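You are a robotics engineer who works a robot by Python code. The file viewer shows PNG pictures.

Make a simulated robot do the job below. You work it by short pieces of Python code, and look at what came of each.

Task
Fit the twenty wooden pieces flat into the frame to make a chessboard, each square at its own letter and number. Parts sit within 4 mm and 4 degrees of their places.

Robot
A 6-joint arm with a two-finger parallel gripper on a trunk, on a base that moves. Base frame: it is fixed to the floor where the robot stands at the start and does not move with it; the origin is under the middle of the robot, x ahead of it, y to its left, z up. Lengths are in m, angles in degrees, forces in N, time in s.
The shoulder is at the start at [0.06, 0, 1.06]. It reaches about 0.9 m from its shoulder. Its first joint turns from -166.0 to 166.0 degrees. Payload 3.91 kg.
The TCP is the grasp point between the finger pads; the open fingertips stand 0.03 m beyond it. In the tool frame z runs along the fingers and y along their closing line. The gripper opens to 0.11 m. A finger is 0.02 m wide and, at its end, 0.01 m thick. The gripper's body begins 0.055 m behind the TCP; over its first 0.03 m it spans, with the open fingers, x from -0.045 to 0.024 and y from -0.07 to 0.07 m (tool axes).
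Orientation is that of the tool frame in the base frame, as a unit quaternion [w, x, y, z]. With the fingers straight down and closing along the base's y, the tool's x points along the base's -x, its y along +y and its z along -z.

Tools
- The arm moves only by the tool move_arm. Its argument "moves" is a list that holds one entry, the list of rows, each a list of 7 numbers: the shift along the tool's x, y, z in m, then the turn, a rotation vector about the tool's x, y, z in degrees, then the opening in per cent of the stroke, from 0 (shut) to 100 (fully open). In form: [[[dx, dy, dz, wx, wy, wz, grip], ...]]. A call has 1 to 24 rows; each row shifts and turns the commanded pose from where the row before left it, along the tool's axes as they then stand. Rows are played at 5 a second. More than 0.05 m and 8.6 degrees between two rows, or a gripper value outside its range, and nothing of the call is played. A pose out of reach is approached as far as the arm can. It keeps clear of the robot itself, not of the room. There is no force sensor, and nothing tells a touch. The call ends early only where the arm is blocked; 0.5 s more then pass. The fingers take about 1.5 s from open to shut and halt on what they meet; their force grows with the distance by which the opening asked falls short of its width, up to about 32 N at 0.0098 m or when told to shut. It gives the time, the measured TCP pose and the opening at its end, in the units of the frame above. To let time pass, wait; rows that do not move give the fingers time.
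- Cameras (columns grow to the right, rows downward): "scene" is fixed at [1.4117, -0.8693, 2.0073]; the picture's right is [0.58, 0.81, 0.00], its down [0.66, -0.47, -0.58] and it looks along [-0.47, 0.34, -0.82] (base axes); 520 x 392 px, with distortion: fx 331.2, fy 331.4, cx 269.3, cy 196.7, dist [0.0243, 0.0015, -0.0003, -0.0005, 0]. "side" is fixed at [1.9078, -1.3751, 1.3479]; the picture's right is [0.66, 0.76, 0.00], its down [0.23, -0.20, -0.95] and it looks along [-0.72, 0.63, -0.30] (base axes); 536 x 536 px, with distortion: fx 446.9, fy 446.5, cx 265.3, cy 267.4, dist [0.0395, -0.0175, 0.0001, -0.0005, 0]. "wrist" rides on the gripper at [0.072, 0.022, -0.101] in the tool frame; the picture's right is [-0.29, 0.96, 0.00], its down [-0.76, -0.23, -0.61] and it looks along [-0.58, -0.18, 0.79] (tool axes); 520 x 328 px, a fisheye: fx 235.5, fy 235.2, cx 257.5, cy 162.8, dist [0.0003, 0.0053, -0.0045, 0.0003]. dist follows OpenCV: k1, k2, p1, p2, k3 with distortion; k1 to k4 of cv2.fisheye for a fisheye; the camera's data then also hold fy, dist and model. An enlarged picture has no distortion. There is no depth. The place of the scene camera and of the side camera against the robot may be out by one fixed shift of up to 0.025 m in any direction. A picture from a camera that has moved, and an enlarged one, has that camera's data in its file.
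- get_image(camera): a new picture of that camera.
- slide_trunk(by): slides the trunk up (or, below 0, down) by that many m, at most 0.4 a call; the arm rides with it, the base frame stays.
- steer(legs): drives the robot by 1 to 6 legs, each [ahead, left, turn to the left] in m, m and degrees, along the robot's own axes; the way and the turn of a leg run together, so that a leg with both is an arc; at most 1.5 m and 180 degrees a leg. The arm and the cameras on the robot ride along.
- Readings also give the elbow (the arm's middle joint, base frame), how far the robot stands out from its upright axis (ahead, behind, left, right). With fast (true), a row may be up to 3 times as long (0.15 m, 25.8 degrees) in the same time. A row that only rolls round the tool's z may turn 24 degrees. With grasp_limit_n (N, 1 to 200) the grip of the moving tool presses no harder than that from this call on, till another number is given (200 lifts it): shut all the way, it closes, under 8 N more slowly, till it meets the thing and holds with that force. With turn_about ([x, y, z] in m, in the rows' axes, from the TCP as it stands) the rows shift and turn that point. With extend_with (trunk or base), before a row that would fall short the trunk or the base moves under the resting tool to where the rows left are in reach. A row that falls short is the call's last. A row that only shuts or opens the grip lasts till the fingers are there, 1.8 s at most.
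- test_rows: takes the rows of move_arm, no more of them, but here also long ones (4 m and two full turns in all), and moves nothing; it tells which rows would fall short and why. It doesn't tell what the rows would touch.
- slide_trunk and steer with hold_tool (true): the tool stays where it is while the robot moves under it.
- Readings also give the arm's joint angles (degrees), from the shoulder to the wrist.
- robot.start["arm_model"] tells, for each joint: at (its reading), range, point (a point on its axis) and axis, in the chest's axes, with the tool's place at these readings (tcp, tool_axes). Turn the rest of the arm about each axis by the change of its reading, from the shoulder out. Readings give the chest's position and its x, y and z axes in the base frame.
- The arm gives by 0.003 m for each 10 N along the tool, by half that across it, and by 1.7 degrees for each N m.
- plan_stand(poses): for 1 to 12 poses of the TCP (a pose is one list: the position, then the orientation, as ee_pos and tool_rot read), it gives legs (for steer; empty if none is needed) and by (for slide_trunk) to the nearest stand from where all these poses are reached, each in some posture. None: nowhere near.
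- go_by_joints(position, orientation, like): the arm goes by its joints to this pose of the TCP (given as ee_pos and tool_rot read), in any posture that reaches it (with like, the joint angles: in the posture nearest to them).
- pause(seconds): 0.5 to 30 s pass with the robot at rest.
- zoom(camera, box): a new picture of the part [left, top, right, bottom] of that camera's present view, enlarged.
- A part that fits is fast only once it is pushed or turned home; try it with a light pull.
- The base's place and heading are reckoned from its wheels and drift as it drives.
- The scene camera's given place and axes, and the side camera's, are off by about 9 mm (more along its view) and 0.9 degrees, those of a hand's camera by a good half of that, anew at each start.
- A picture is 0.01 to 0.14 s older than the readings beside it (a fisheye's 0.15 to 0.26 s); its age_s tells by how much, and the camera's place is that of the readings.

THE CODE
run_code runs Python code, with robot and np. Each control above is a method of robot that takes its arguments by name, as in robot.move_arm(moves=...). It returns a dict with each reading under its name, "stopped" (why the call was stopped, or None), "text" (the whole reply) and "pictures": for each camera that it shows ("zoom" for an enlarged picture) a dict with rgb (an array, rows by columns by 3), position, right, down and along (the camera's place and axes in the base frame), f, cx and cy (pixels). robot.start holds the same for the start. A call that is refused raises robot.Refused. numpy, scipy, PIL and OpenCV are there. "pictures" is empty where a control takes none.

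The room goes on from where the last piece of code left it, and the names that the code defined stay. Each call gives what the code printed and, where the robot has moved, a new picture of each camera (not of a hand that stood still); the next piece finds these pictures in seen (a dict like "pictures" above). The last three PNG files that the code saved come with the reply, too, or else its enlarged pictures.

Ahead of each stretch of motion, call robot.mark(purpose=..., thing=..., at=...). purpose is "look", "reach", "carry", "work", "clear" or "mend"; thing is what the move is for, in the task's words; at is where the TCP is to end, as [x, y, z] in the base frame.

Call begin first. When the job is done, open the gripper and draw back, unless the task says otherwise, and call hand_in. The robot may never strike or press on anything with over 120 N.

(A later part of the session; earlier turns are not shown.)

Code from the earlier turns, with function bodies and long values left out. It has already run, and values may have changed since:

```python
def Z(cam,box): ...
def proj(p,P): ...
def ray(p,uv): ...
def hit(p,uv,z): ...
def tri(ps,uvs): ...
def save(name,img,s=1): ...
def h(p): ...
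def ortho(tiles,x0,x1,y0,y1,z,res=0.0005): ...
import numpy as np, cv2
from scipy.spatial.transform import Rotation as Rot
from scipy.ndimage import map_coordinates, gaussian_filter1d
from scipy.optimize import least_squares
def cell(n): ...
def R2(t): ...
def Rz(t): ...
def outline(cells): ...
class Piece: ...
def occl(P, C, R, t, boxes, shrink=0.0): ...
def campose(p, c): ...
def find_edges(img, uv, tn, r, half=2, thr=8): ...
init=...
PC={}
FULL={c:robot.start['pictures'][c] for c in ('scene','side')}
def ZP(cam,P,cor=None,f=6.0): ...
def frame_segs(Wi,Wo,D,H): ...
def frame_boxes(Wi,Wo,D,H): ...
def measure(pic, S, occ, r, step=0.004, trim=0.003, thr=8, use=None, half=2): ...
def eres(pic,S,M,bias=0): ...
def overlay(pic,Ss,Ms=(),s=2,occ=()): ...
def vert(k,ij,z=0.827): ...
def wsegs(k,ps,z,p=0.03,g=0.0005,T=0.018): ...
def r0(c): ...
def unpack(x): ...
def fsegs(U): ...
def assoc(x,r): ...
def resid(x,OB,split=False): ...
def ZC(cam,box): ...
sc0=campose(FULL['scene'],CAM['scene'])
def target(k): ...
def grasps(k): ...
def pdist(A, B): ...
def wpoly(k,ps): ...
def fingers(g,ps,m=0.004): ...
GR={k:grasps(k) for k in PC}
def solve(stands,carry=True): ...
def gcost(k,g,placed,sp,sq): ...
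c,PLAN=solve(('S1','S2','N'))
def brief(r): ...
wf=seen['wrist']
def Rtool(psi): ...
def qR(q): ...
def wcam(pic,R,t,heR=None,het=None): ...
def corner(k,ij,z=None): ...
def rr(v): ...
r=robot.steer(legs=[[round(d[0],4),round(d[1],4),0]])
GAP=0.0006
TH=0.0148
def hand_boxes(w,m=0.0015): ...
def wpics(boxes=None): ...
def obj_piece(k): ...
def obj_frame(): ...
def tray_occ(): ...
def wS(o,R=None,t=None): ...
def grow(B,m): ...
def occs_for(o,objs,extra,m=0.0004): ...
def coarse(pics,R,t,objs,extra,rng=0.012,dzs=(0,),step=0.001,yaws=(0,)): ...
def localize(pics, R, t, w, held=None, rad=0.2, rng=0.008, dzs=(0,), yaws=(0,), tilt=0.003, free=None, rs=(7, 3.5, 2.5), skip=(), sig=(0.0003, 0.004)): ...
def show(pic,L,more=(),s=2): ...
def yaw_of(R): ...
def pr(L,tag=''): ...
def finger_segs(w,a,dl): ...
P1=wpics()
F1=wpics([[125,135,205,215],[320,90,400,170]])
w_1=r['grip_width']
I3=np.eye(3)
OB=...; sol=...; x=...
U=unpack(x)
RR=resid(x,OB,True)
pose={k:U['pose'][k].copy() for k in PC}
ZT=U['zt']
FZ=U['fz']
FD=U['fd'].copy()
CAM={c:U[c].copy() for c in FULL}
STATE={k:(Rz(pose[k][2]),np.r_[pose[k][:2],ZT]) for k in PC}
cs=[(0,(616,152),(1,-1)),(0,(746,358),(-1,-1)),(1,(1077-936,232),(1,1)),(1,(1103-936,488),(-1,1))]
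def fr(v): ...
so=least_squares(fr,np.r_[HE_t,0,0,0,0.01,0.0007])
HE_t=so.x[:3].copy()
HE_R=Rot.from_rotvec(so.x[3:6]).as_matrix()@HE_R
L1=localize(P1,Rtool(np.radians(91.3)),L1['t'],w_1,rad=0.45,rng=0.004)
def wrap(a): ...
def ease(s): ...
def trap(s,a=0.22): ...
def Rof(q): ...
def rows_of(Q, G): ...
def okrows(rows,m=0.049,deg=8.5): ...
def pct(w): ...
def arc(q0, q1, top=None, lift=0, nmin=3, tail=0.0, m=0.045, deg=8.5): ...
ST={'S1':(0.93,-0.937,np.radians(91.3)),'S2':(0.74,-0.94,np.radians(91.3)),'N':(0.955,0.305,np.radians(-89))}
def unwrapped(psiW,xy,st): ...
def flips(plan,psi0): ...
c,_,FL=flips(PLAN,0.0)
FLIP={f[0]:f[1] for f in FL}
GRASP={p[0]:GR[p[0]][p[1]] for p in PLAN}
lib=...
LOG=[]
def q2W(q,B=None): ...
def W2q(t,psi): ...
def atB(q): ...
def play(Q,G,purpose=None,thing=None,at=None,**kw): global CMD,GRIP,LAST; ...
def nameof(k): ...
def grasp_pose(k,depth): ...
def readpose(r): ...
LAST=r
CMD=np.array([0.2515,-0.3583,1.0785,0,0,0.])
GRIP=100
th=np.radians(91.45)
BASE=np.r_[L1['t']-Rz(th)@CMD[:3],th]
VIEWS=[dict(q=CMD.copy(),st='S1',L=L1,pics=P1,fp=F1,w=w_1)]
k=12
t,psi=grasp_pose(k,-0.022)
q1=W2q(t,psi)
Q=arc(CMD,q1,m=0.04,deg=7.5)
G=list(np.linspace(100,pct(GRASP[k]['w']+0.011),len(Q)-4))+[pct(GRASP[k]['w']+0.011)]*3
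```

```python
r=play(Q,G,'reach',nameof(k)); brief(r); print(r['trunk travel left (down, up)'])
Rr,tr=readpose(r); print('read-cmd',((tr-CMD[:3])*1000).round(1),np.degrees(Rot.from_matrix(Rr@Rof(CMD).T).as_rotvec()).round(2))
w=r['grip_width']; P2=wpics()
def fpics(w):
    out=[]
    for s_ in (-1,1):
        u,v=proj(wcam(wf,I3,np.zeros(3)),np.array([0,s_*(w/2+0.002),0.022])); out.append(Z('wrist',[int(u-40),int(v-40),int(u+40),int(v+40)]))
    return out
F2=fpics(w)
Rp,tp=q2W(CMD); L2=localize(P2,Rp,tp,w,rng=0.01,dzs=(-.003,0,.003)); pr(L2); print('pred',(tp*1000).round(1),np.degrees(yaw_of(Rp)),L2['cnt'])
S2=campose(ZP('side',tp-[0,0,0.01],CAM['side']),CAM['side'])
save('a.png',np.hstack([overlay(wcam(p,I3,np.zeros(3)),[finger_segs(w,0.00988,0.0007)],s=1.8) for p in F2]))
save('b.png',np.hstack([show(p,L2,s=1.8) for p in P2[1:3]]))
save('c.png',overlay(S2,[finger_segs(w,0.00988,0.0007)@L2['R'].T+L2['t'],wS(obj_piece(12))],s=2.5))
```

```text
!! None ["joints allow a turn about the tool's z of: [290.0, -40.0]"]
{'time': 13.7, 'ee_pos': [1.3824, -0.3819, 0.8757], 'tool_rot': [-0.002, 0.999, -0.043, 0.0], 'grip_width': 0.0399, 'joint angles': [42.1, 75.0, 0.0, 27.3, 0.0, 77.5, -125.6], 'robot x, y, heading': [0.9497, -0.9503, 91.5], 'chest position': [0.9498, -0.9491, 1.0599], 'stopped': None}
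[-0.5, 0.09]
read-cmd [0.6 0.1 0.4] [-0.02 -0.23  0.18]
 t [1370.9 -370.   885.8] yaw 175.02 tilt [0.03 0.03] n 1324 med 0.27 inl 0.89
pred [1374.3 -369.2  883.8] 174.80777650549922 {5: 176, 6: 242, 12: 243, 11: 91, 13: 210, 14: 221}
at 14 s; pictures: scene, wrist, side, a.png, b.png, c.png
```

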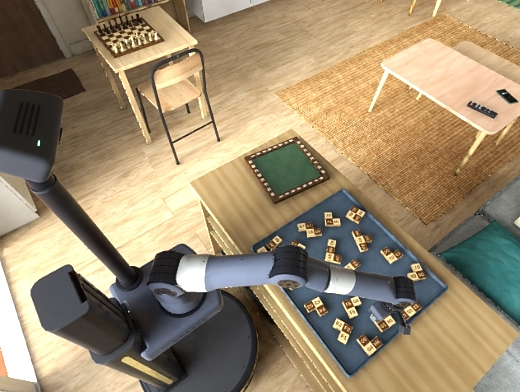

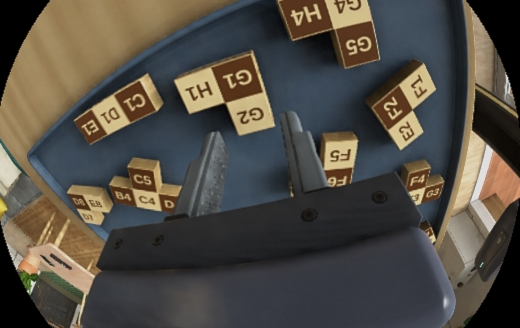

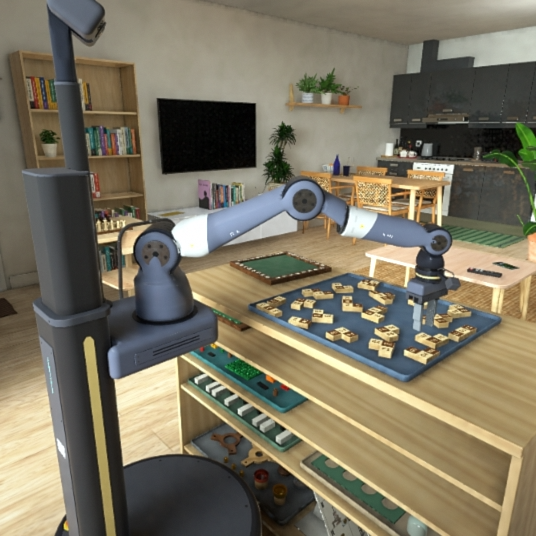

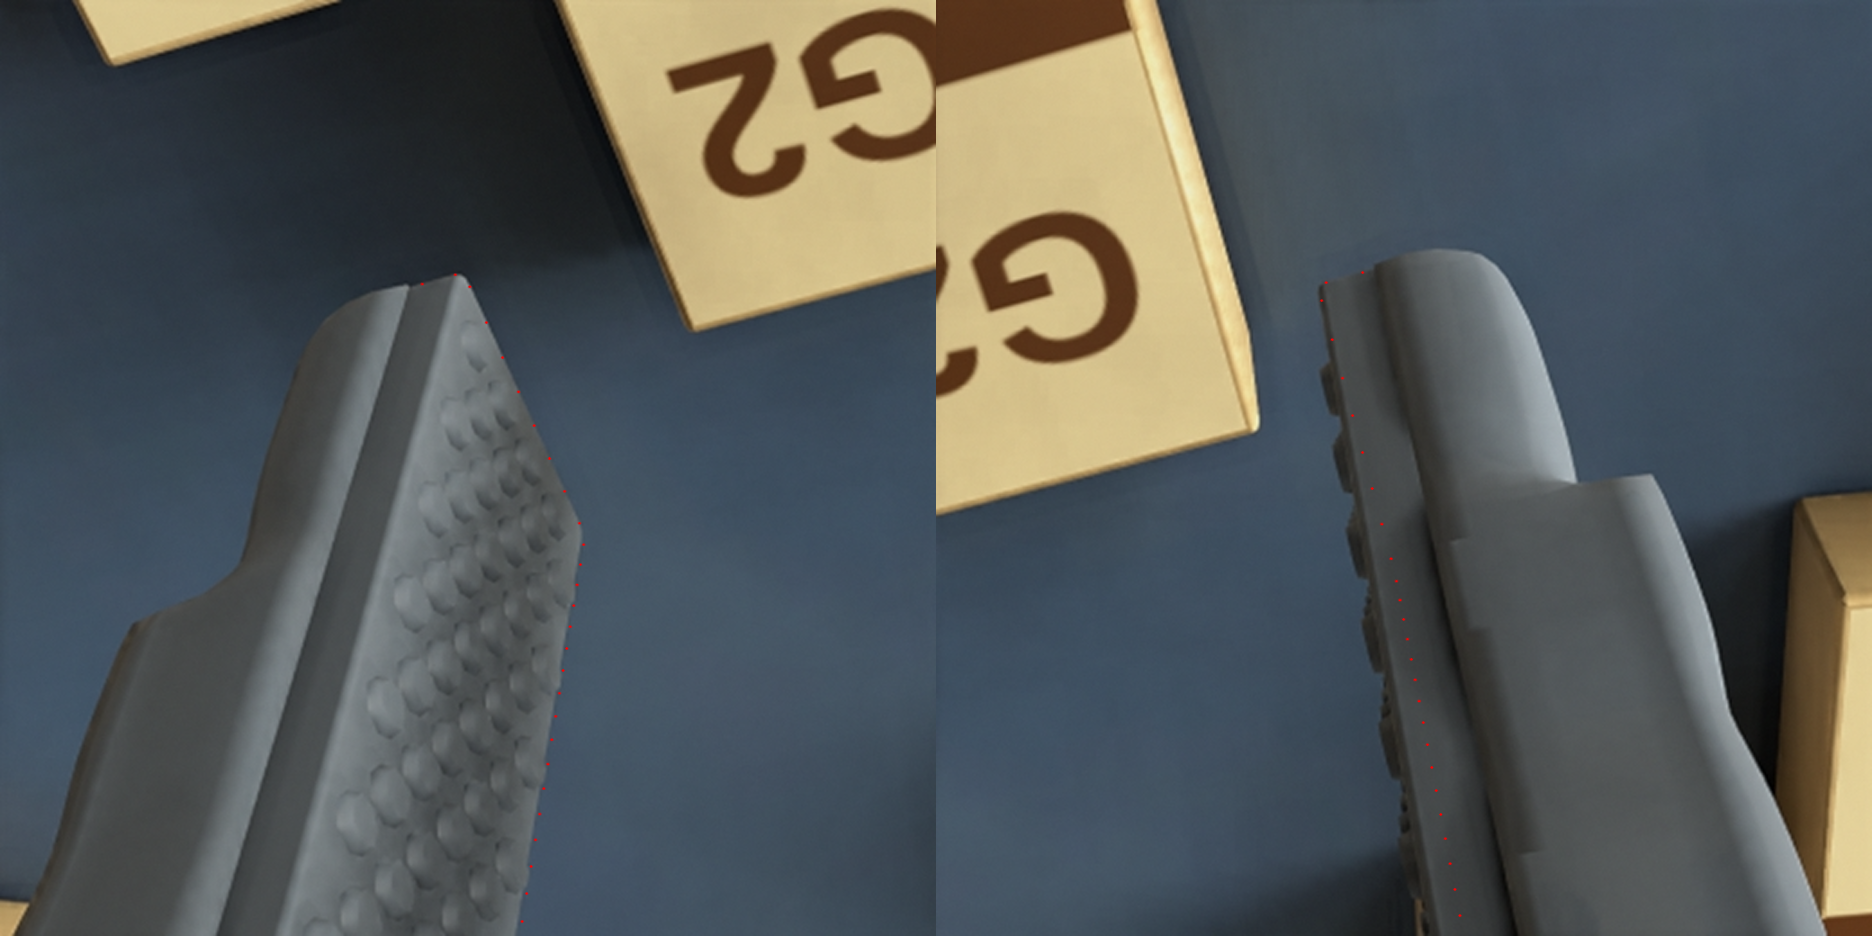

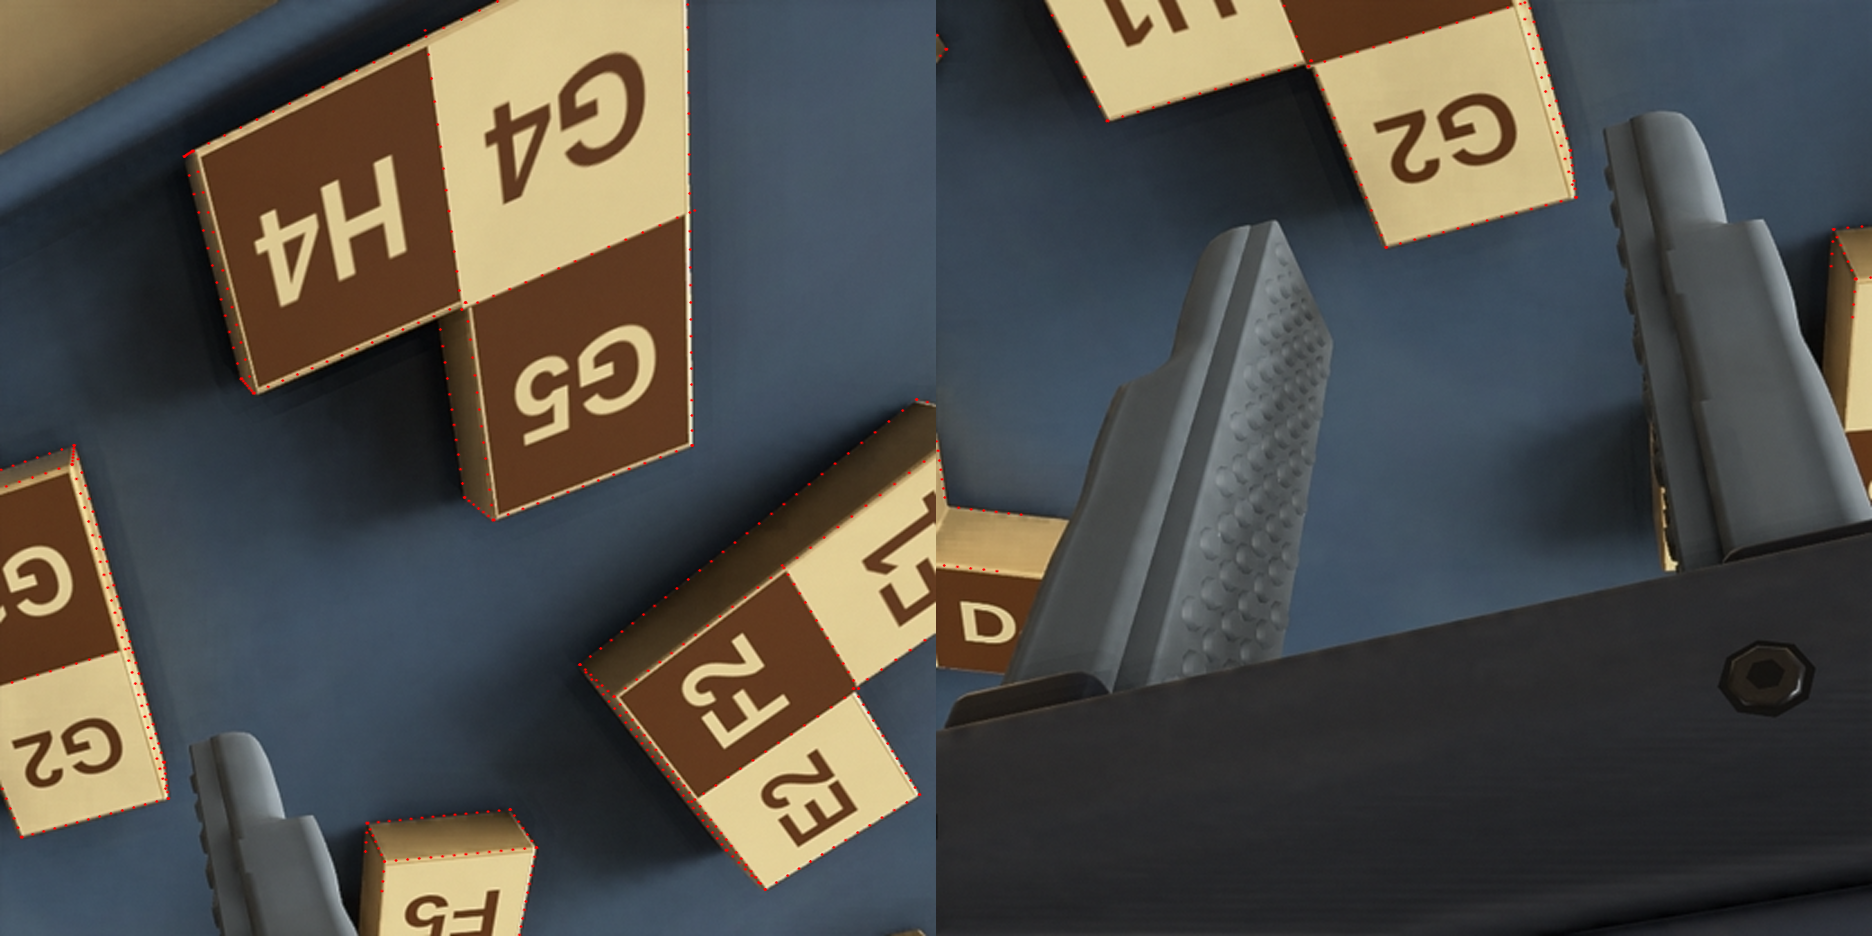

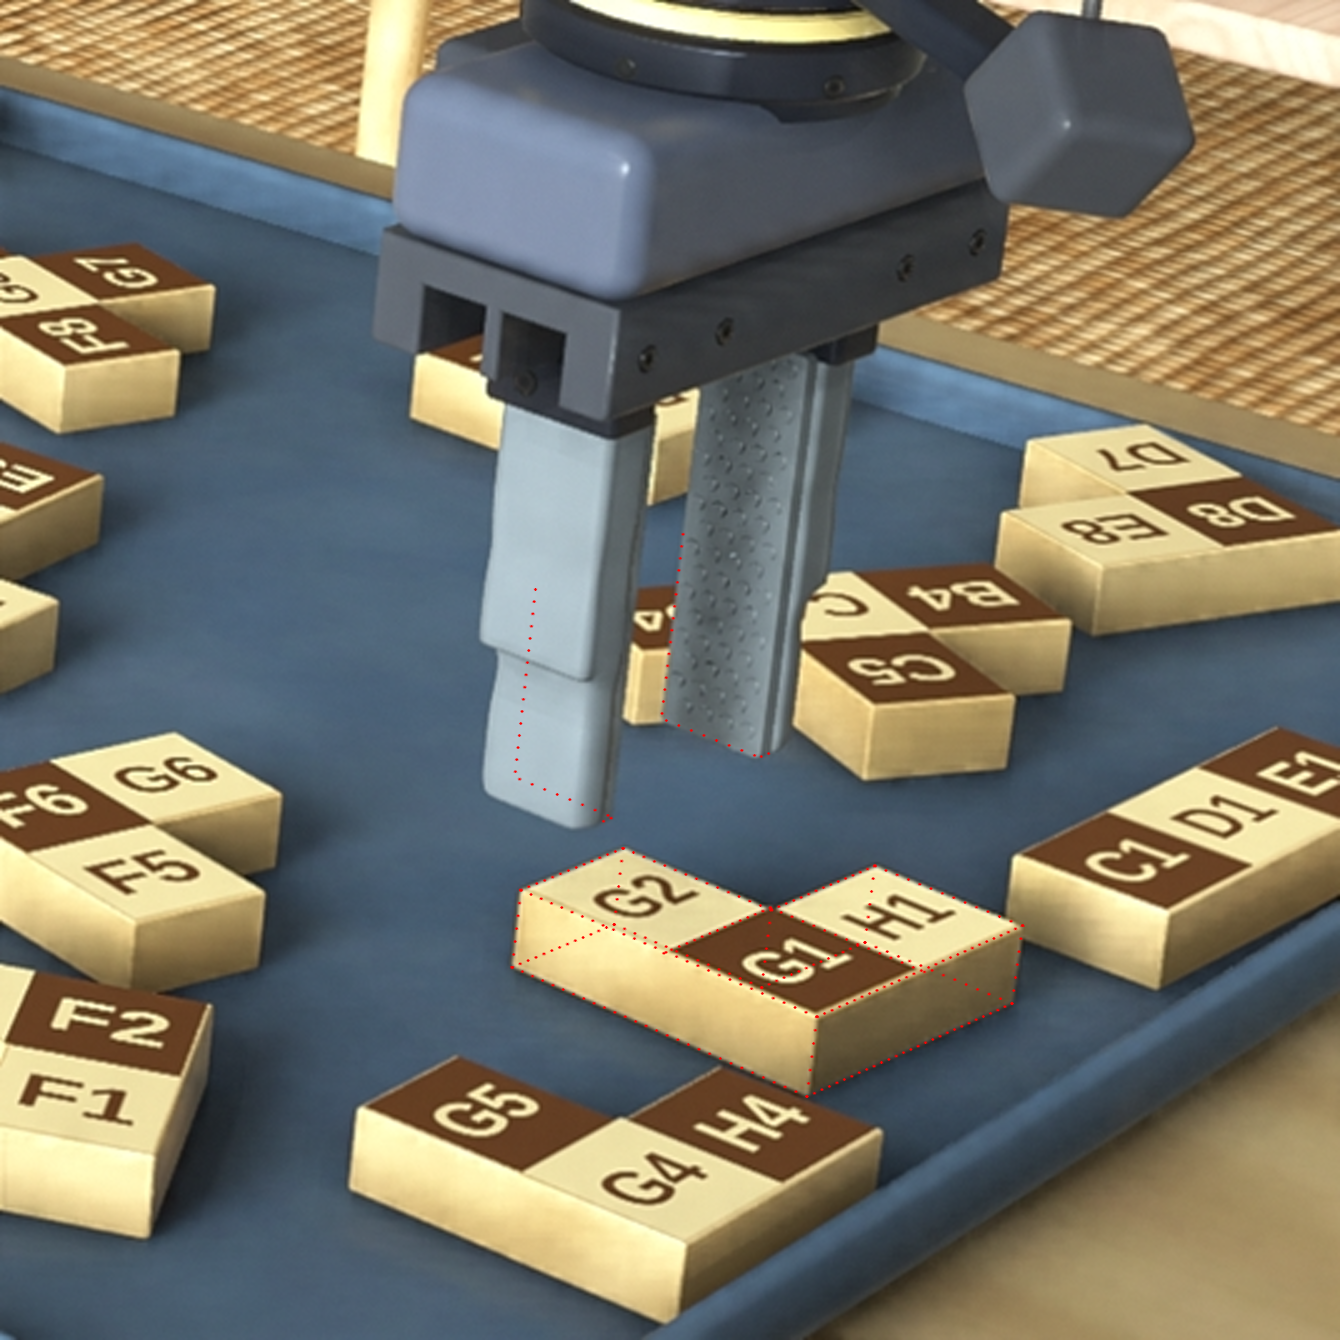

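```python
lib=r'''
def rel(L,t,psi):
    q=CMD.copy(); q[:3]+=Rz(BASE[3]).T@(t-L['t']); q[3]+=wrap(psi-yaw_of(L['R'])); return q
def descend(q1,n=3):
    Q=[CMD.copy()]
    for i in range(1,n+1):
        q=CMD+(q1-CMD)*min(1,i/(n-1)); q[2]=CMD[2]+(q1[2]-CMD[2])*(0.5*ease(i/n)+0.5*i/n); Q.append(q)
    return Q
def fit_held(pics,k,w,Rh,th,rs=(8,4,2.5),sig=(0.01,0.1)):
    # pose of the held piece in the tool frame
    S=PC[k].segs(0.03,GAP,TH); B=PC[k].boxes(0.03,GAP,TH); cs=[wcam(p,I3,np.zeros(3)) for p in pics]; v=np.zeros(6)
    un=lambda v:(Rot.from_rotvec(v[3:]).as_matrix()@Rh,th+v[:3])
    for r in rs:
        R,t=un(v); OB=[]
        for c in cs:
            M=measure(c,S@R.T+t,[(R,t,B),(I3,np.zeros(3),hand_boxes(w,0.001))],r,step=0.002,trim=0.002,thr=4)
            if M is not None and len(M['idx']): M['P']=S[M['idx'],0]+(S[M['idx'],1]-S[M['idx'],0])*M['t'][:,None]; OB.append((c,M))
        def f(v,raw=False):
            R,t=un(v); e=np.concatenate([((proj(c,M['P']@R.T+t)-M['e'])*M['n']).sum(1) for c,M in OB])
            if raw: return e
            return np.r_[np.sign(e)*np.sqrt(np.log1p((e/0.9)**2))*0.9*0.4,v[:3]/sig[0],v[3:]/sig[1]]
        so=least_squares(f,v,x_scale=[.001]*3+[.02]*3,method='lm'); v=so.x
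    R,t=un(v); e=f(v,True); sd=np.sqrt(np.diag(np.linalg.inv(so.jac.T@so.jac)))
    return dict(R=R,t=t,v=v,n=len(e),med=np.median(abs(e)),inl=np.mean(abs(e)<1.5),sd=sd,OB=OB)
def prh(H,k):
    g=GRASP[k]; c=H['t']+H['R']@np.r_[g['loc'],0]
    print('held: grip point',(c*1000).round(2),'depth %.1f'%((0.03-c[2])*1000),'tilt',np.degrees(H['R'][:2,2]).round(2),'yaw %.2f'%((np.degrees(np.arctan2(H['R'][1,0],H['R'][0,0]))+45)%90-45),'n',H['n'],'med %.2f inl %.2f'%(H['med'],H['inl']))
'''
open('lib6.py','w').write(lib); exec(lib)
VIEWS.append(dict(q=CMD.copy(),st='S1',L=L2,pics=P2,fp=F2,w=w))
def adopt(L,k):
    o=[o for o in L['objs'] if o['k']==k][0]; STATE[k]=(o['R'].copy(),o['t'].copy())
adopt(L2,12)
t,psi=grasp_pose(12,0.007); q1=rel(L2,t,psi); print(((q1-CMD)*1000).round(1))
Q=descend(q1); Q+=[q1,q1]; G=[GRIP]*4+[0]
r=play(Q,G,'reach',nameof(12),grasp_limit_n=16); brief(r)
w=r['grip_width']; P3=wpics()
L3=localize(P3,Rtool(psi),t,w,rng=0.003,free={12:(0.002,0.03)}); pr(L3); print('want',(t*1000).round(1),np.degrees(psi),(L3['d'][12]*1000).round(2))
adopt(L3,12); Rh=L3['R'].T@STATE[12][0]; th_=L3['R'].T@(STATE[12][1]-L3['t'])
H=fit_held(P3,12,w,Rh,th_); prh(H,12); print((H['v']*1000).round(2),(H['sd']*1000).round(2))
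save('b.png',np.hstack([show(p,L3,s=1.8) for p in (P3[0],P3[2])]))
```

```text
[  0.5  -3.6 -31.   -5.2   0.    0. ]
!! None ["joints allow a turn about the tool's z of: [290.0, -40.0]"]
{'time': 15.6, 'ee_pos': [1.3858, -0.3832, 0.8439], 'tool_rot': [0.002, 0.999, -0.048, -0.001], 'grip_width': 0.0285, 'joint angles': [42.3, 78.8, 0.0, 25.1, 0.0, 76.3, -125.3], 'robot x, y, heading': [0.9497, -0.9503, 91.5], 'chest position': [0.9498, -0.9491, 1.0599], 'stopped': None}
 t [1374.7 -369.5  854. ] yaw 174.52 tilt [ 0.03 -0.2 ] n 1025 med 0.31 inl 0.91
want [1374.5 -369.4  854.8] 174.72930820336137 [-0.01 -0.39 -0.39]
held: grip point [-1.600e-01  2.000e-02  2.219e+01] depth 7.8 tilt [ 0.04 -0.91] yaw -0.50 n 340 med 0.32 inl 0.91
[ -0.04  -0.3    0.17 -19.23   0.15  -5.36] [0.1  0.11 0.26 7.72 6.35 3.16]
at 16 s; pictures: scene, wrist, side, b.png
```

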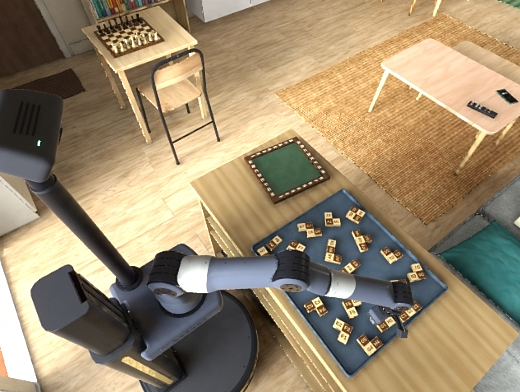

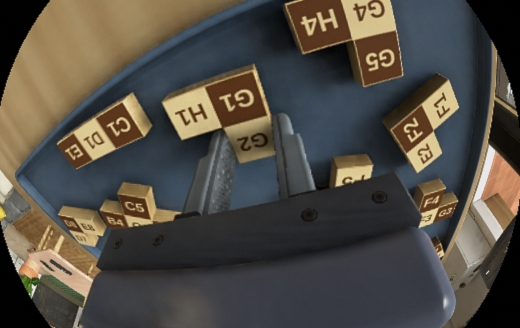

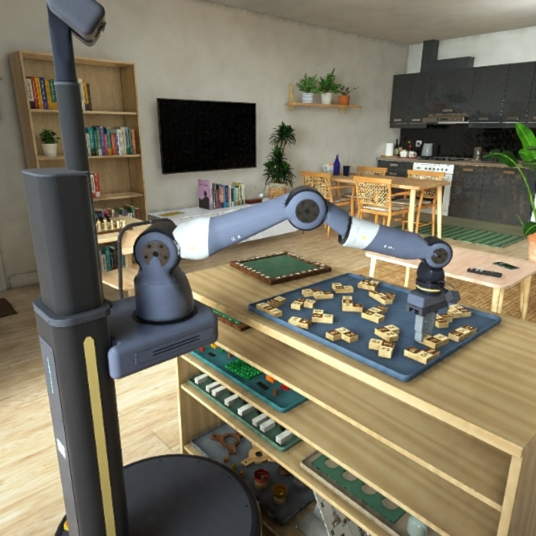

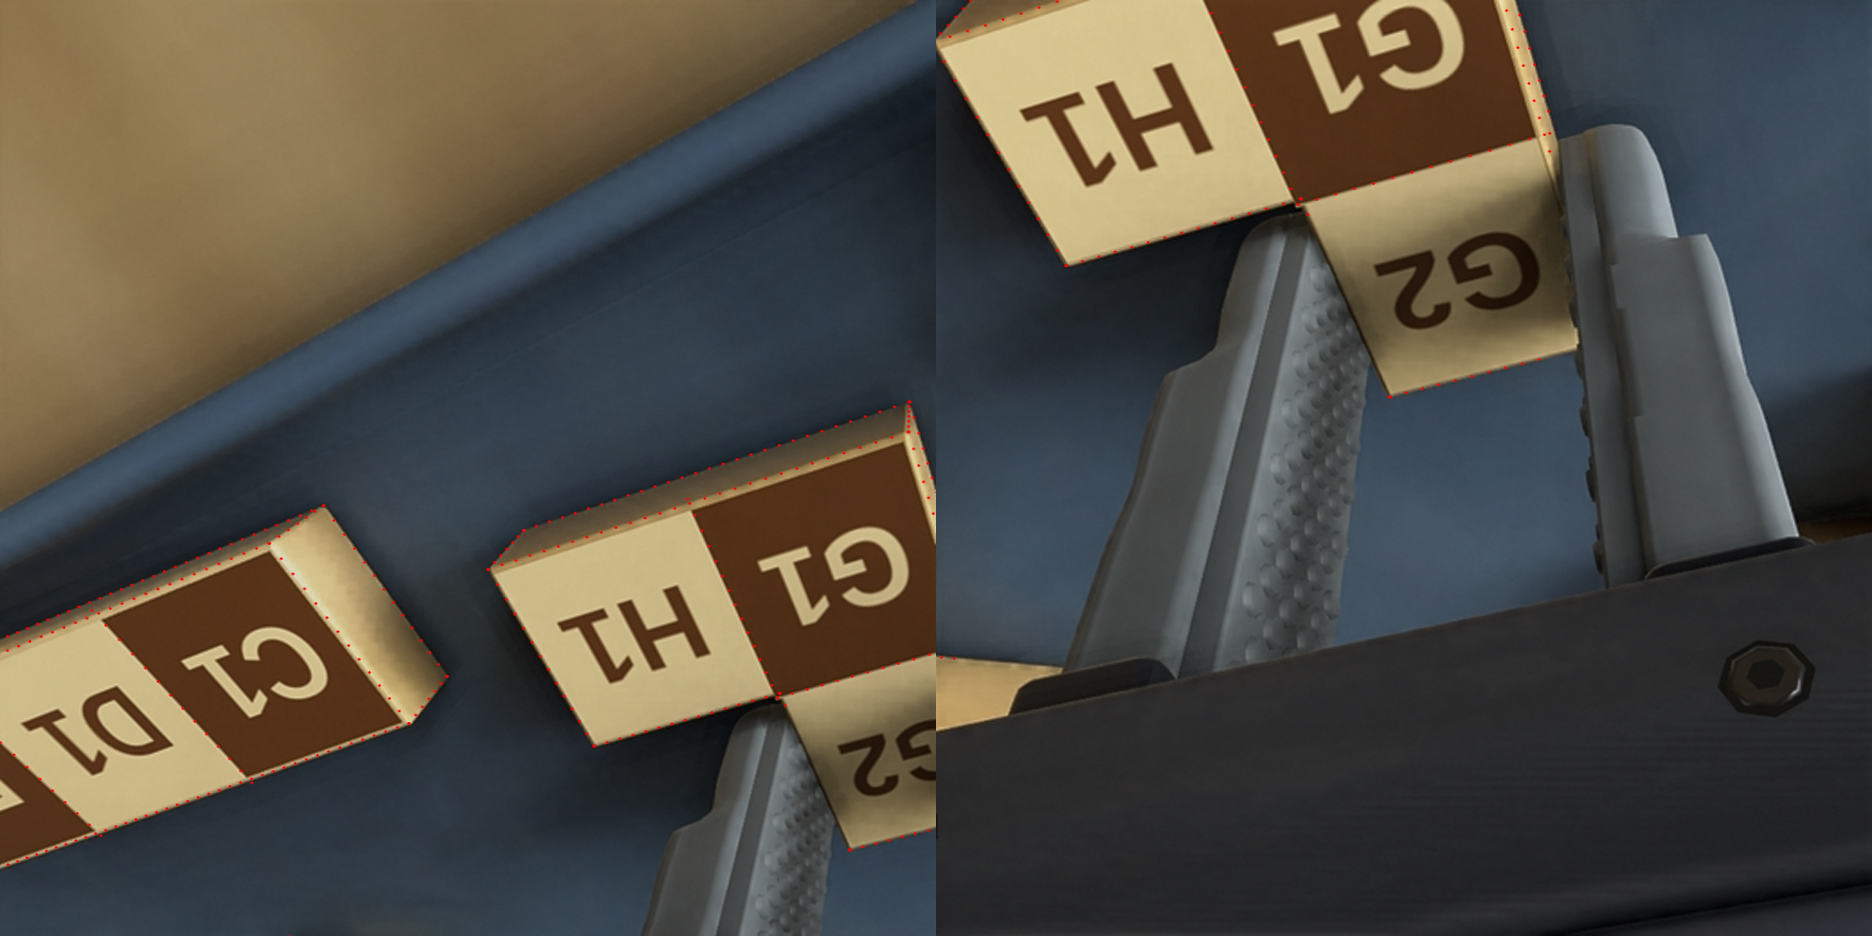

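```python
lib=r'''
EM=dict(gd=0.001,gs=0.0007,gb=0.0006,T=0.0148)
def piece_edges(k,em=None):
    em=em or EM; pc=PC[k]; Sx=set(pc.cells); S=[];A=[]
    for (i,j) in pc.cells:
        dark=(i+j)%2==0; c=(np.array([i,j])+0.5-pc.c)*0.03
        for n in ((1,0),(0,1),(-1,0),(0,-1)):
            nv=np.array(n,float); tv=np.array([-n[1],n[0]],float)
            def seg(g,z): return [np.r_[c+nv*(0.015-g)-tv*0.0145,z],np.r_[c+nv*(0.015-g)+tv*0.0145,z]]
            if (i+n[0],j+n[1]) in Sx:
                if dark: S.append(seg(0,0)); A.append((n[0],n[1],1,0))
            else:
                if dark: S.append(seg(em['gd'],0)); A.append((n[0],n[1],1,0))
                else: S.append(seg(em['gs'],0)); A.append((n[0],n[1],-1,-1))
                S.append(seg(em['gb'],-em['T'])); A.append((n[0],n[1],-1,1))
    return np.array(S),np.array(A,float)
def find_edges2(img,uv,tn,r,pol,half=2,thr=5):
    nn=np.stack([-tn[:,1],tn[:,0]],1); s=np.arange(-r-3,r+3.01,0.25); a=np.arange(-half,half+.1,1.0)
    Q=uv[:,None,None,:]+s[None,:,None,None]*nn[:,None,None,:]+a[None,None,:,None]*tn[:,None,None,:]
    H,W=img.shape[:2]; ok=(Q[...,0].min((1,2))>1)&(Q[...,0].max((1,2))<W-2)&(Q[...,1].min((1,2))>1)&(Q[...,1].max((1,2))<H-2)
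    g=img[...,:2].astype(np.float32).mean(2)
    M=gaussian_filter1d(map_coordinates(g,[Q[...,1],Q[...,0]],order=1,mode='nearest').mean(2),2.8,axis=1,order=1)*4*pol[:,None]
    pk=np.zeros_like(M,bool); pk[:,1:-1]=(M[:,1:-1]>M[:,:-2])&(M[:,1:-1]>=M[:,2:]); pk&=(abs(s)<=r)[None]
    k=np.argmax(M*pk*np.exp(-0.5*(s/(r*0.9))**2)[None],1).clip(1,len(s)-2); i=np.arange(len(uv))
    m0,m1,m2=M[i,k-1],M[i,k],M[i,k+1]; off=s[k]+0.25*0.5*(m0-m2)/np.minimum(m0-2*m1+m2,-1e-6)
    return uv+off[:,None]*nn,nn,m1,ok&pk[i,k]&(m1>thr)
def measure_piece(pic,k,R,t,occ,r,n=8,thr=5,bottom=True):
    S,A=piece_edges(k); C=(pic['position']-t)@R
    d=C-S.mean(1); face=(d[:,:2]*A[:,:2]).sum(1)/np.linalg.norm(d,axis=1)
    use=(A[:,3]==0)|((A[:,3]<0)&(face<-0.01))|((A[:,3]>0)&(face>0.06)&bottom)
    idx=np.repeat(np.nonzero(use)[0],n); tt=np.tile(np.linspace(0.08,0.92,n),use.sum())
    Pl=S[idx,0]+(S[idx,1]-S[idx,0])*tt[:,None]; P=Pl@R.T+t; N=np.c_[A[idx,:2],np.zeros(len(idx))]@R.T
    vis=((P-pic['position'])@pic['along'])>0.02
    for Ro,to,B in occ: vis&=~occl(P+N*0.0002*(A[idx,3:4]>0),pic['position'],Ro,to,B,1e-4)
    if not vis.any(): return None
    idx,tt,Pl,P,N=idx[vis],tt[vis],Pl[vis],P[vis],N[vis]
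    uv=proj(pic,P); tn=proj(pic,P+(S[idx,1]-S[idx,0])@R.T*0.01)-uv; tn/=np.linalg.norm(tn,axis=1,keepdims=True)
    out=np.sign(((proj(pic,P+N*1e-4)-uv)*np.c_[-tn[:,1],tn[:,0]]).sum(1))
    e,nn,m,ok=find_edges2(pic['rgb'],uv,tn,r,out*A[idx,2],thr=thr)
    if not ok.any(): return None
    return dict(idx=idx[ok],t=tt[ok],P=Pl[ok],e=e[ok],n=nn[ok],m=m[ok],out=out[ok],ntot=len(P))
'''
open('lib7.py','w').write(lib); exec(lib)
src=open('lib3.py').read()
a=src.index('def localize'); b=src.index('def show')
loc=src[a:b].replace("""M=measure(c,wS(o),occs_for(o,objs,extra(R,t)),r,step=0.003,trim=0.002 if o['k'] else 0.004,thr=5 if o['k'] else 3)""",
"""oc=occs_for(o,objs,extra(R,t))
                if o['k']:
                    M=measure_piece(c,o['k'],o['R'],o['t'],oc,r)
                    if M is not None: OB.append((ip,i,M))
                    continue
                M=measure(c,wS(o),oc,r,step=0.003,trim=0.004,thr=3)""")
src=open('lib6.py').read(); a=src.index('def fit_held'); b=src.index('def prh')
fh=src[a:b].replace("""M=measure(c,S@R.T+t,[(R,t,B),(I3,np.zeros(3),hand_boxes(w,0.001))],r,step=0.002,trim=0.002,thr=4)
            if M is not None and len(M['idx']): M['P']=S[M['idx'],0]+(S[M['idx'],1]-S[M['idx'],0])*M['t'][:,None]; OB.append((c,M))""",
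"""M=measure_piece(c,k,R,t,[(R,t,B),(I3,np.zeros(3),hand_boxes(w,0.001))],r,n=12,thr=4)
            if M is not None: OB.append((c,M))""")
open('lib8.py','w').write(loc+fh); exec(loc+fh)
for it in range(3):
    LL=[(localize(P,L['R'],L['t'],ww,rng=0,rs=(4,2.5),free={12:(0.001,0.01)}),P) for P,L,ww in ((P2,L2,0.04),(P3,L3,0.0285))]
    keys=['gd','gs','gb','T']; ks=sorted(set(o['k'] for L,_ in LL for o in L['objs']))
    def f(v):
        em=dict(zip(keys,v[:4])); E={k:piece_edges(k,em)[0] for k in ks}; o=[]
        for n,(L,P) in enumerate(LL):
            u=v[4+6*n:10+6*n]; cs=[wcam(p,Rot.from_rotvec(u[3:]).as_matrix()@L['R'],L['t']+u[:3]) for p in P]
            for ip,i,M in L['OB']:
                ob=L['objs'][i]; S=E[ob['k']]; d=v[16+3*ks.index(ob['k']):][:3]
                X=(S[M['idx'],0]+(S[M['idx'],1]-S[M['idx'],0])*M['t'][:,None])@(Rz(d[2])@ob['R']).T+ob['t']+[d[0],d[1],0]
                o.append(((proj(cs[ip],X)-M['e'])*M['n']).sum(1))
        return np.r_[np.concatenate(o),(v[16:].reshape(-1,3)/[.0003,.0003,.005]).ravel()]
    so=least_squares(f,np.r_[[EM[k] for k in keys],np.zeros(12+3*len(ks))],loss='cauchy',f_scale=0.5,x_scale='jac'); EM=dict(zip(keys,so.x[:4])); print({k:round(v*1000,3) for k,v in EM.items()},np.median(abs(so.fun)))
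for L,_ in LL: pr(L)
L3=LL[1][0]; adopt(L3,12); Rh=L3['R'].T@STATE[12][0]; th_=L3['R'].T@(STATE[12][1]-L3['t'])
H=fit_held(P3,12,w,Rh,th_); prh(H,12); print((H['v']*1000).round(2),(H['sd']*1000).round(2))
```

```text
{'gd': np.float64(1.264), 'gs': np.float64(0.674), 'gb': np.float64(0.401), 'T': np.float64(14.817)} 0.1668261404754232
{'gd': np.float64(1.26), 'gs': np.float64(0.667), 'gb': np.float64(0.379), 'T': np.float64(14.798)} 0.1634248868950467
{'gd': np.float64(1.259), 'gs': np.float64(0.666), 'gb': np.float64(0.377), 'T': np.float64(14.796)} 0.1640064720515801
 t [1371.1 -370.1  886.1] yaw 175.02 tilt [0.12 0.04] n 830 med 0.18 inl 1.00
 t [1375.  -369.4  854.4] yaw 174.52 tilt [ 0.04 -0.22] n 686 med 0.17 inl 1.00
held: grip point [-0.57 -0.07 22.89] depth 7.1 tilt [-0.09  0.11] yaw -0.28 n 247 med 0.14 inl 1.00
[-0.14 -0.07  0.34 -1.86  2.56 -1.17] [0.12 0.1  0.27 7.5  6.9  3.87]
at 16 s; pictures: none, as the robot has not moved
```

```python
lib=r'''
GAP=0.0005
def kin(q,p):
    d=q[:3]-[0.5,0,0.87]; rad=q[:2]-[0.06,0]; rr=np.linalg.norm(rad); u=np.r_[rad/rr,0]; az=np.arctan2(rad[1],rad[0]); e=(rr-0.55)/0.15
    return q[:3]+p[:9].reshape(3,3)@d+Rof(q)[:,:2]@p[9:11]+u*(p[11]*e+p[12]*e*e)+np.array([0,0,p[13]*e+p[14]*e*e+p[15]+p[17]*az*az]), q[3]+p[16]+p[18]*np.sin(q[3]-az)+p[19]*np.cos(q[3]-az)
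KSIG=np.r_[[0.003]*9,0.0006,0.0006,0.001,0.0005,0.001,0.0005,0.02,0.003,0.001,0.002,0.002]
def refit():
    global KP,BASES,BASE
    sts=sorted(set(v['st'] for v in VIEWS))
    def f(x):
        o=[x[:20]/KSIG]
        for v in VIEWS:
            b=x[20+4*sts.index(v['st']):][:4]; t,y=kin(v['q'],x[:20]); s=0.0005 if v['q'][2]<0.95 else 0.002
            o+=[(Rz(b[3])@t+b[:3]-v['L']['t'])/s,[wrap(y+b[3]-yaw_of(v['L']['R']))/0.0025]]
        o+=[[x[20+4*i+2]/0.0005] for i in range(len(sts))]
        return np.concatenate(o)
    x=least_squares(f,np.r_[KP,np.concatenate([BASES[s] for s in sts])],x_scale=0.001).x; KP=x[:20]
    for i,s in enumerate(sts): BASES[s]=x[20+4*i:24+4*i]
    BASE=BASES[STAND]
def q2W(q):
    t,y=kin(q,KP); return Rtool(y+BASE[3]),Rz(BASE[3])@t+BASE[:3]
def W2q(t,psi):
    p=Rz(BASE[3]).T@(t-BASE[:3]); az=np.arctan2(p[1],p[0]-0.06); q=np.r_[p,az-wrap(az-(psi-BASE[3])),0,0]
    for i in range(4):
        R,tt=q2W(q); q[:3]+=Rz(BASE[3]).T@(t-tt); q[3]+=wrap(psi-yaw_of(R))
    return q
def ZPL(): return FZ-FD[2]+TH
def tool_for(k,H,ps,up=0.0,Rnow=None):
    # tool place and yaw that put the held piece at planar pose ps, its mean top 'up' above the seated height
    R=Rtool(0) if Rnow is None else Rnow; Rp=R@H['R']; dy=wrap(ps[2]-np.arctan2(Rp[1,0]-Rp[0,1],Rp[0,0]+Rp[1,1])); R=Rz(dy)@R
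    return np.r_[ps[:2],ZPL()+up]-R@H['t'],yaw_of(R)
def look(held=None,rng=0.005,dzs=(-.002,0,.002),keep=True,free=None,tag='',guess=None,**kw):
    w=LAST['grip_width']; P=wpics(); Rp,tp=q2W(CMD) if guess is None else guess
    L=localize(P,Rp,tp,w,held=held,rng=rng,dzs=dzs,free=free,**kw); L['pics']=P
    print(tag,'miss',((L['t']-tp)*1000).round(1),'%.2f deg'%np.degrees(wrap(yaw_of(L['R'])-yaw_of(Rp))),'tilt',np.degrees(L['R'][:2,2]).round(2),'n',L['n'],'med %.2f inl %.2f'%(L['med'],L['inl']))
    if keep and L['inl']>0.8: VIEWS.append(dict(q=CMD.copy(),st=STAND,L=dict(R=L['R'],t=L['t']))); refit()
    return L
def board_err(k,R,t):
    T=target(k); d=R2(T[2]).T@(t[:2]-T[:2]); return np.r_[d*1000,np.degrees(wrap(np.arctan2(R[1,0]-R[0,1],R[0,0]+R[1,1])-T[2])),(t[2]-ZPL())*1000]
'''
open('lib9.py','w').write(lib); exec(lib)
src=open('lib5.py').read(); src=src[src.index('def play'):src.index('def nameof')].replace("""'chest axes')]""","""'chest axes',"joints allow a turn about the tool's z of")]"""); exec(src)
VIEWS[1]['L']=LL[0][0]; VIEWS.append(dict(q=CMD.copy(),st='S1',L=L3))
STAND='S1'; BASES={'S1':np.r_[BASE[:2],0,BASE[3]]}; KP=np.zeros(20); refit(); print(BASE,KP.round(4))
k=12; t,psi=tool_for(k,H,target(k),0.024); q1=W2q(t,psi); print(q1,np.hypot(q1[0]-.06,q1[1]))
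Q=arc(CMD,q1,top=CMD[2]+0.055,lift=[0.008,0.018],m=0.048); print(len(Q))
r=play(Q,0,'carry',nameof(k)); brief(r)
L=look(held=(k,H['R'],H['t']),rng=0.008,dzs=(-.004,-.002,0,.002,.004))
H2=fit_held(L['pics'],k,r['grip_width'],H['R'],H['t']); prh(H2,k); print(board_err(k,L['R']@H2['R'],L['t']+L['R']@H2['t']).round(2))
save('b.png',np.hstack([show(p,L,[PC[k].segs(.03,GAP,TH)@(L['R']@H2['R']).T+L['t']+L['R']@H2['t']],s=1.8) for p in L['pics'][:2]]))
```

```text
[ 9.39580440e-01 -9.38028514e-01  6.26458954e-06  1.59864681e+00] [-0.0002  0.0001  0.0001  0.0008 -0.0002 -0.0004  0.0006 -0.0002 -0.
 -0.0001 -0.0001 -0.0005  0.      0.0004 -0.      0.01   -0.0007 -0.0001
 -0.0003 -0.0003]
[ 0.64552467  0.20225847  0.87423329 -0.14473341  0.          0.        ] 0.6194736698050736
21
{'time': 20.7, 'ee_pos': [0.7304, -0.3087, 0.8752], 'tool_rot': [0.0, -0.664, 0.748, 0.0], 'grip_width': 0.0285, 'joint angles': [-19.0, 65.8, 0.0, 46.5, 0.0, 67.5, 27.3], 'robot x, y, heading': [0.9497, -0.9503, 91.5], 'chest position': [0.9494, -0.9482, 1.0586], 'stopped': None}
 miss [-2.3  1.6  0.6] 0.02 deg tilt [-0.11 -0.14] n 649 med 0.46 inl 0.86
held: grip point [-0.52 -0.24 22.75] depth 7.3 tilt [-0.21  0.23] yaw -0.03 n 246 med 0.16 inl 0.94
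[-2.46  1.22 -0.23 24.8 ]
at 21 s; pictures: scene, wrist, side, b.png
```

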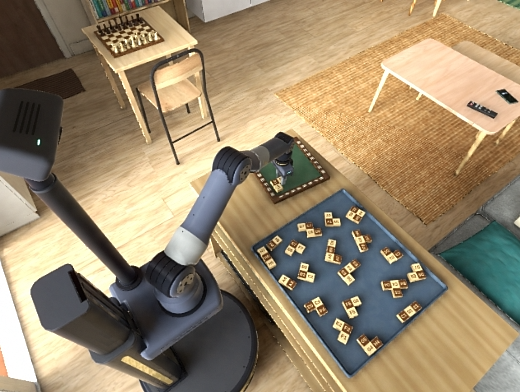

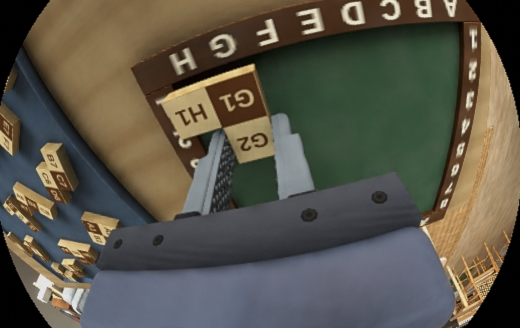

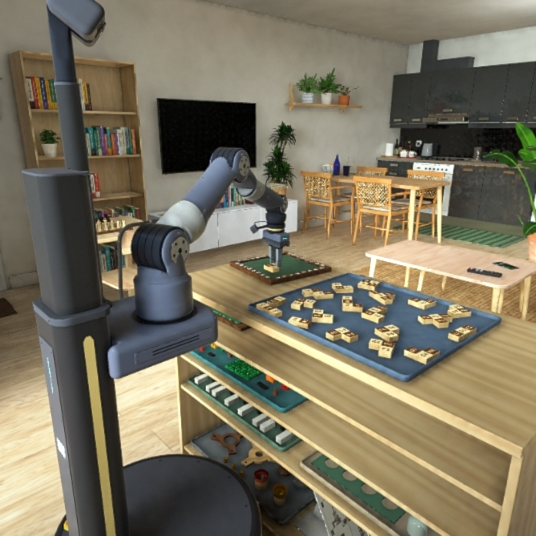

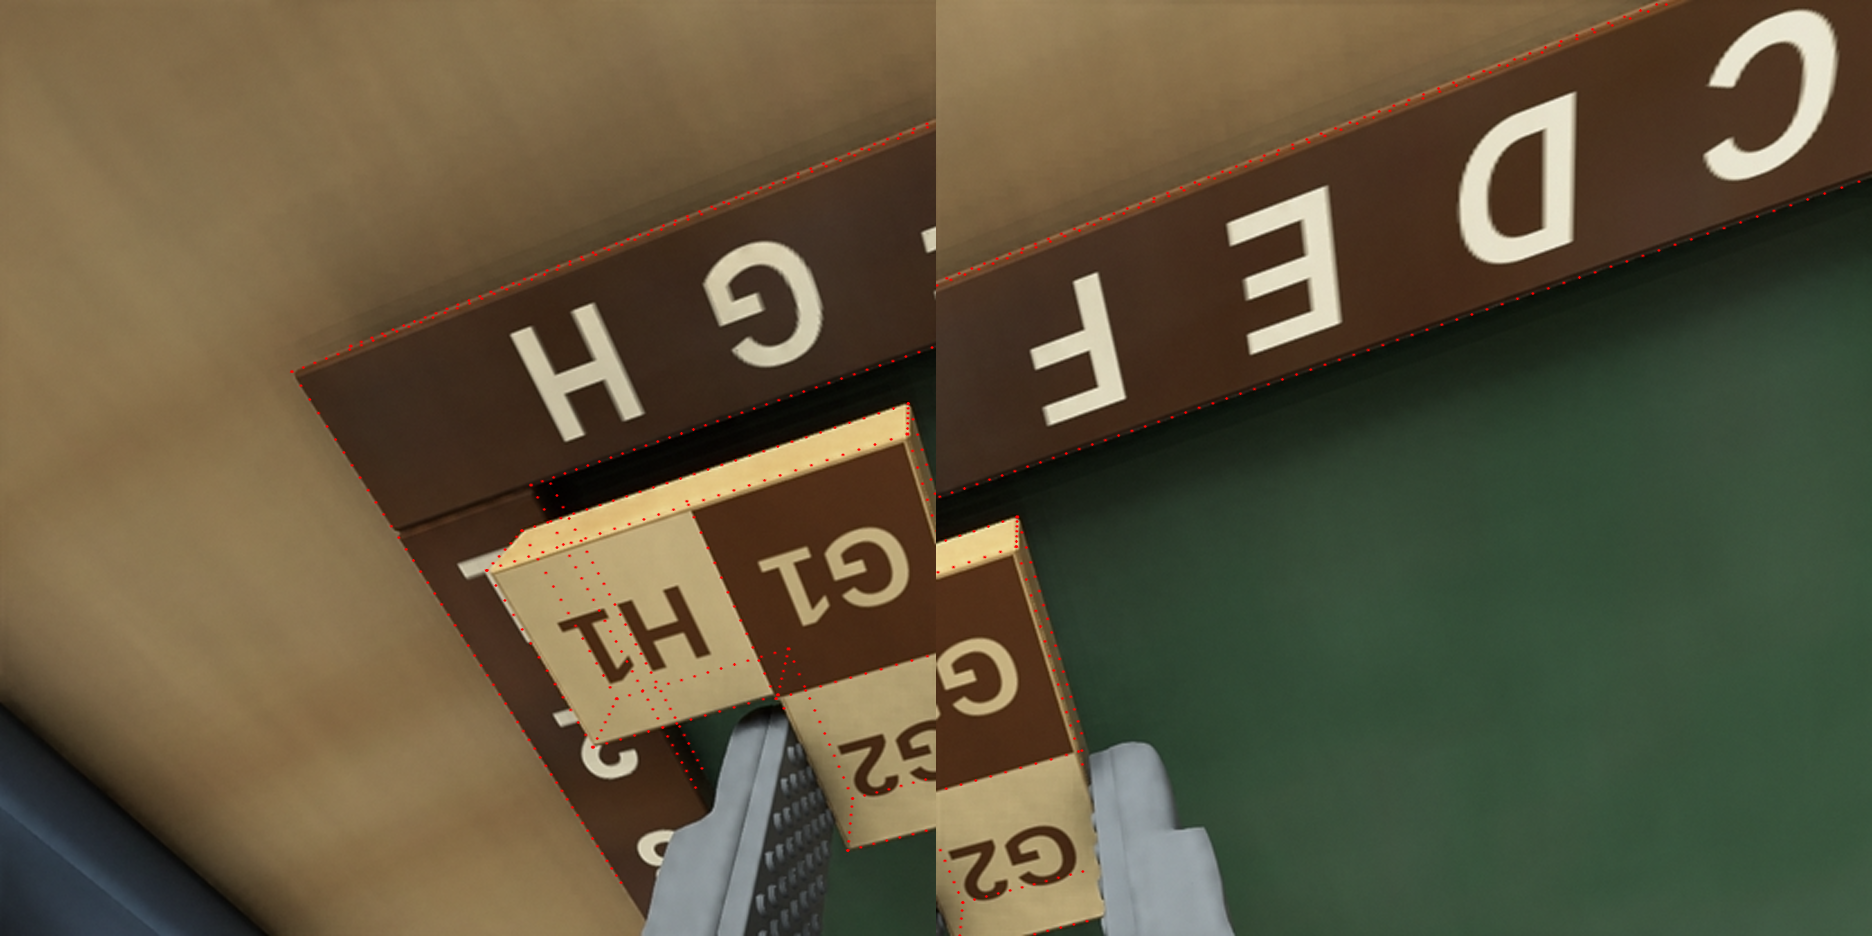

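```python
def fit_fixed(k,R,t,extra=(),dof=4,others=(),pics=None,rs=(4,2.5,2),zprior=None):
    pics=pics or [campose(ZP(c,t,CAM[c]),CAM[c]) for c in FULL]; B=PC[k].boxes(0.03,GAP,TH); v=np.zeros(6); R0,t0=R,t
    un=lambda v:(Rot.from_rotvec([v[4],v[5],v[3]]).as_matrix()@R0,t0+v[:3])
    sg=np.array([.01,.01,zprior or .01,.1,.1 if dof==6 else 1e-4,.1 if dof==6 else 1e-4])
    for r_ in rs:
        R,t=un(v); OB=[(c,measure_piece(c,k,R,t,[(R,t,B)]+list(extra),r_,n=8)) for c in pics]; OB=[(c,M) for c,M in OB if M is not None]
        def f(v,raw=False):
            R,t=un(v); e=np.concatenate([((proj(c,M['P']@R.T+t)-M['e'])*M['n']).sum(1) for c,M in OB])
            return e if raw else np.r_[np.sign(e)*np.sqrt(np.log1p((e/0.5)**2))*0.5,v/sg]
        v=least_squares(f,v,x_scale=[.001]*3+[.02]*3,method='lm').x
    R,t=un(v); e=f(v,True); return dict(R=R,t=t,n=[len(M['e']) for c,M in OB],med=np.median(abs(e)),pics=pics,OB=OB)
Ff=fit_fixed(k,L['R']@H2['R'],L['t']+L['R']@H2['t'],[(L['R'],L['t'],hand_boxes(0.0285))]); print(board_err(k,Ff['R'],Ff['t']).round(2),Ff['n'],Ff['med'])
for ip,i,M in L['OB']:
    if L['objs'][i]['k']==0:
        e=eres(wcam(L['pics'][ip],L['R'],L['t']),wS(L['objs'][i]),M); print(ip,{int(j):(int((M['idx']==j).sum()),round(float(np.median(e[M['idx']==j])),2),round(float(np.median(M['m'][M['idx']==j])),0)) for j in np.unique(M['idx'])})
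save('a.png',np.hstack([overlay(c,[],[M],s=4)[600:1300,600:1500] for c,M in Ff['OB']]))
save('b.png',np.hstack([show(p,L,s=1.8) for p in L['pics'][3:5]]))
```

```text
[-1.52  1.94 -0.28 24.6 ] [69, 64] 0.1453055401877974
0 {0: (21, 0.89, 10.0), 1: (6, -1.51, 7.0), 4: (32, -0.1, 12.0), 5: (34, 0.05, 24.0), 9: (4, -0.26, 4.0), 12: (32, -0.53, 14.0)}
1 {0: (42, 0.53, 9.0), 4: (29, -0.92, 14.0), 12: (33, 0.65, 15.0)}
2 {1: (5, -1.38, 6.0), 5: (16, 0.21, 25.0), 9: (4, -0.18, 4.0)}
3 {0: (59, -1.33, 13.0), 3: (50, 0.13, 12.0), 4: (64, 0.17, 15.0), 7: (63, 0.07, 38.0), 11: (48, -0.4, 12.0), 12: (65, 0.92, 14.0)}
4 {4: (12, 0.15, 11.0), 5: (20, 0.01, 24.0), 12: (10, -0.47, 10.0)}
at 21 s; pictures: a.png, b.png
```

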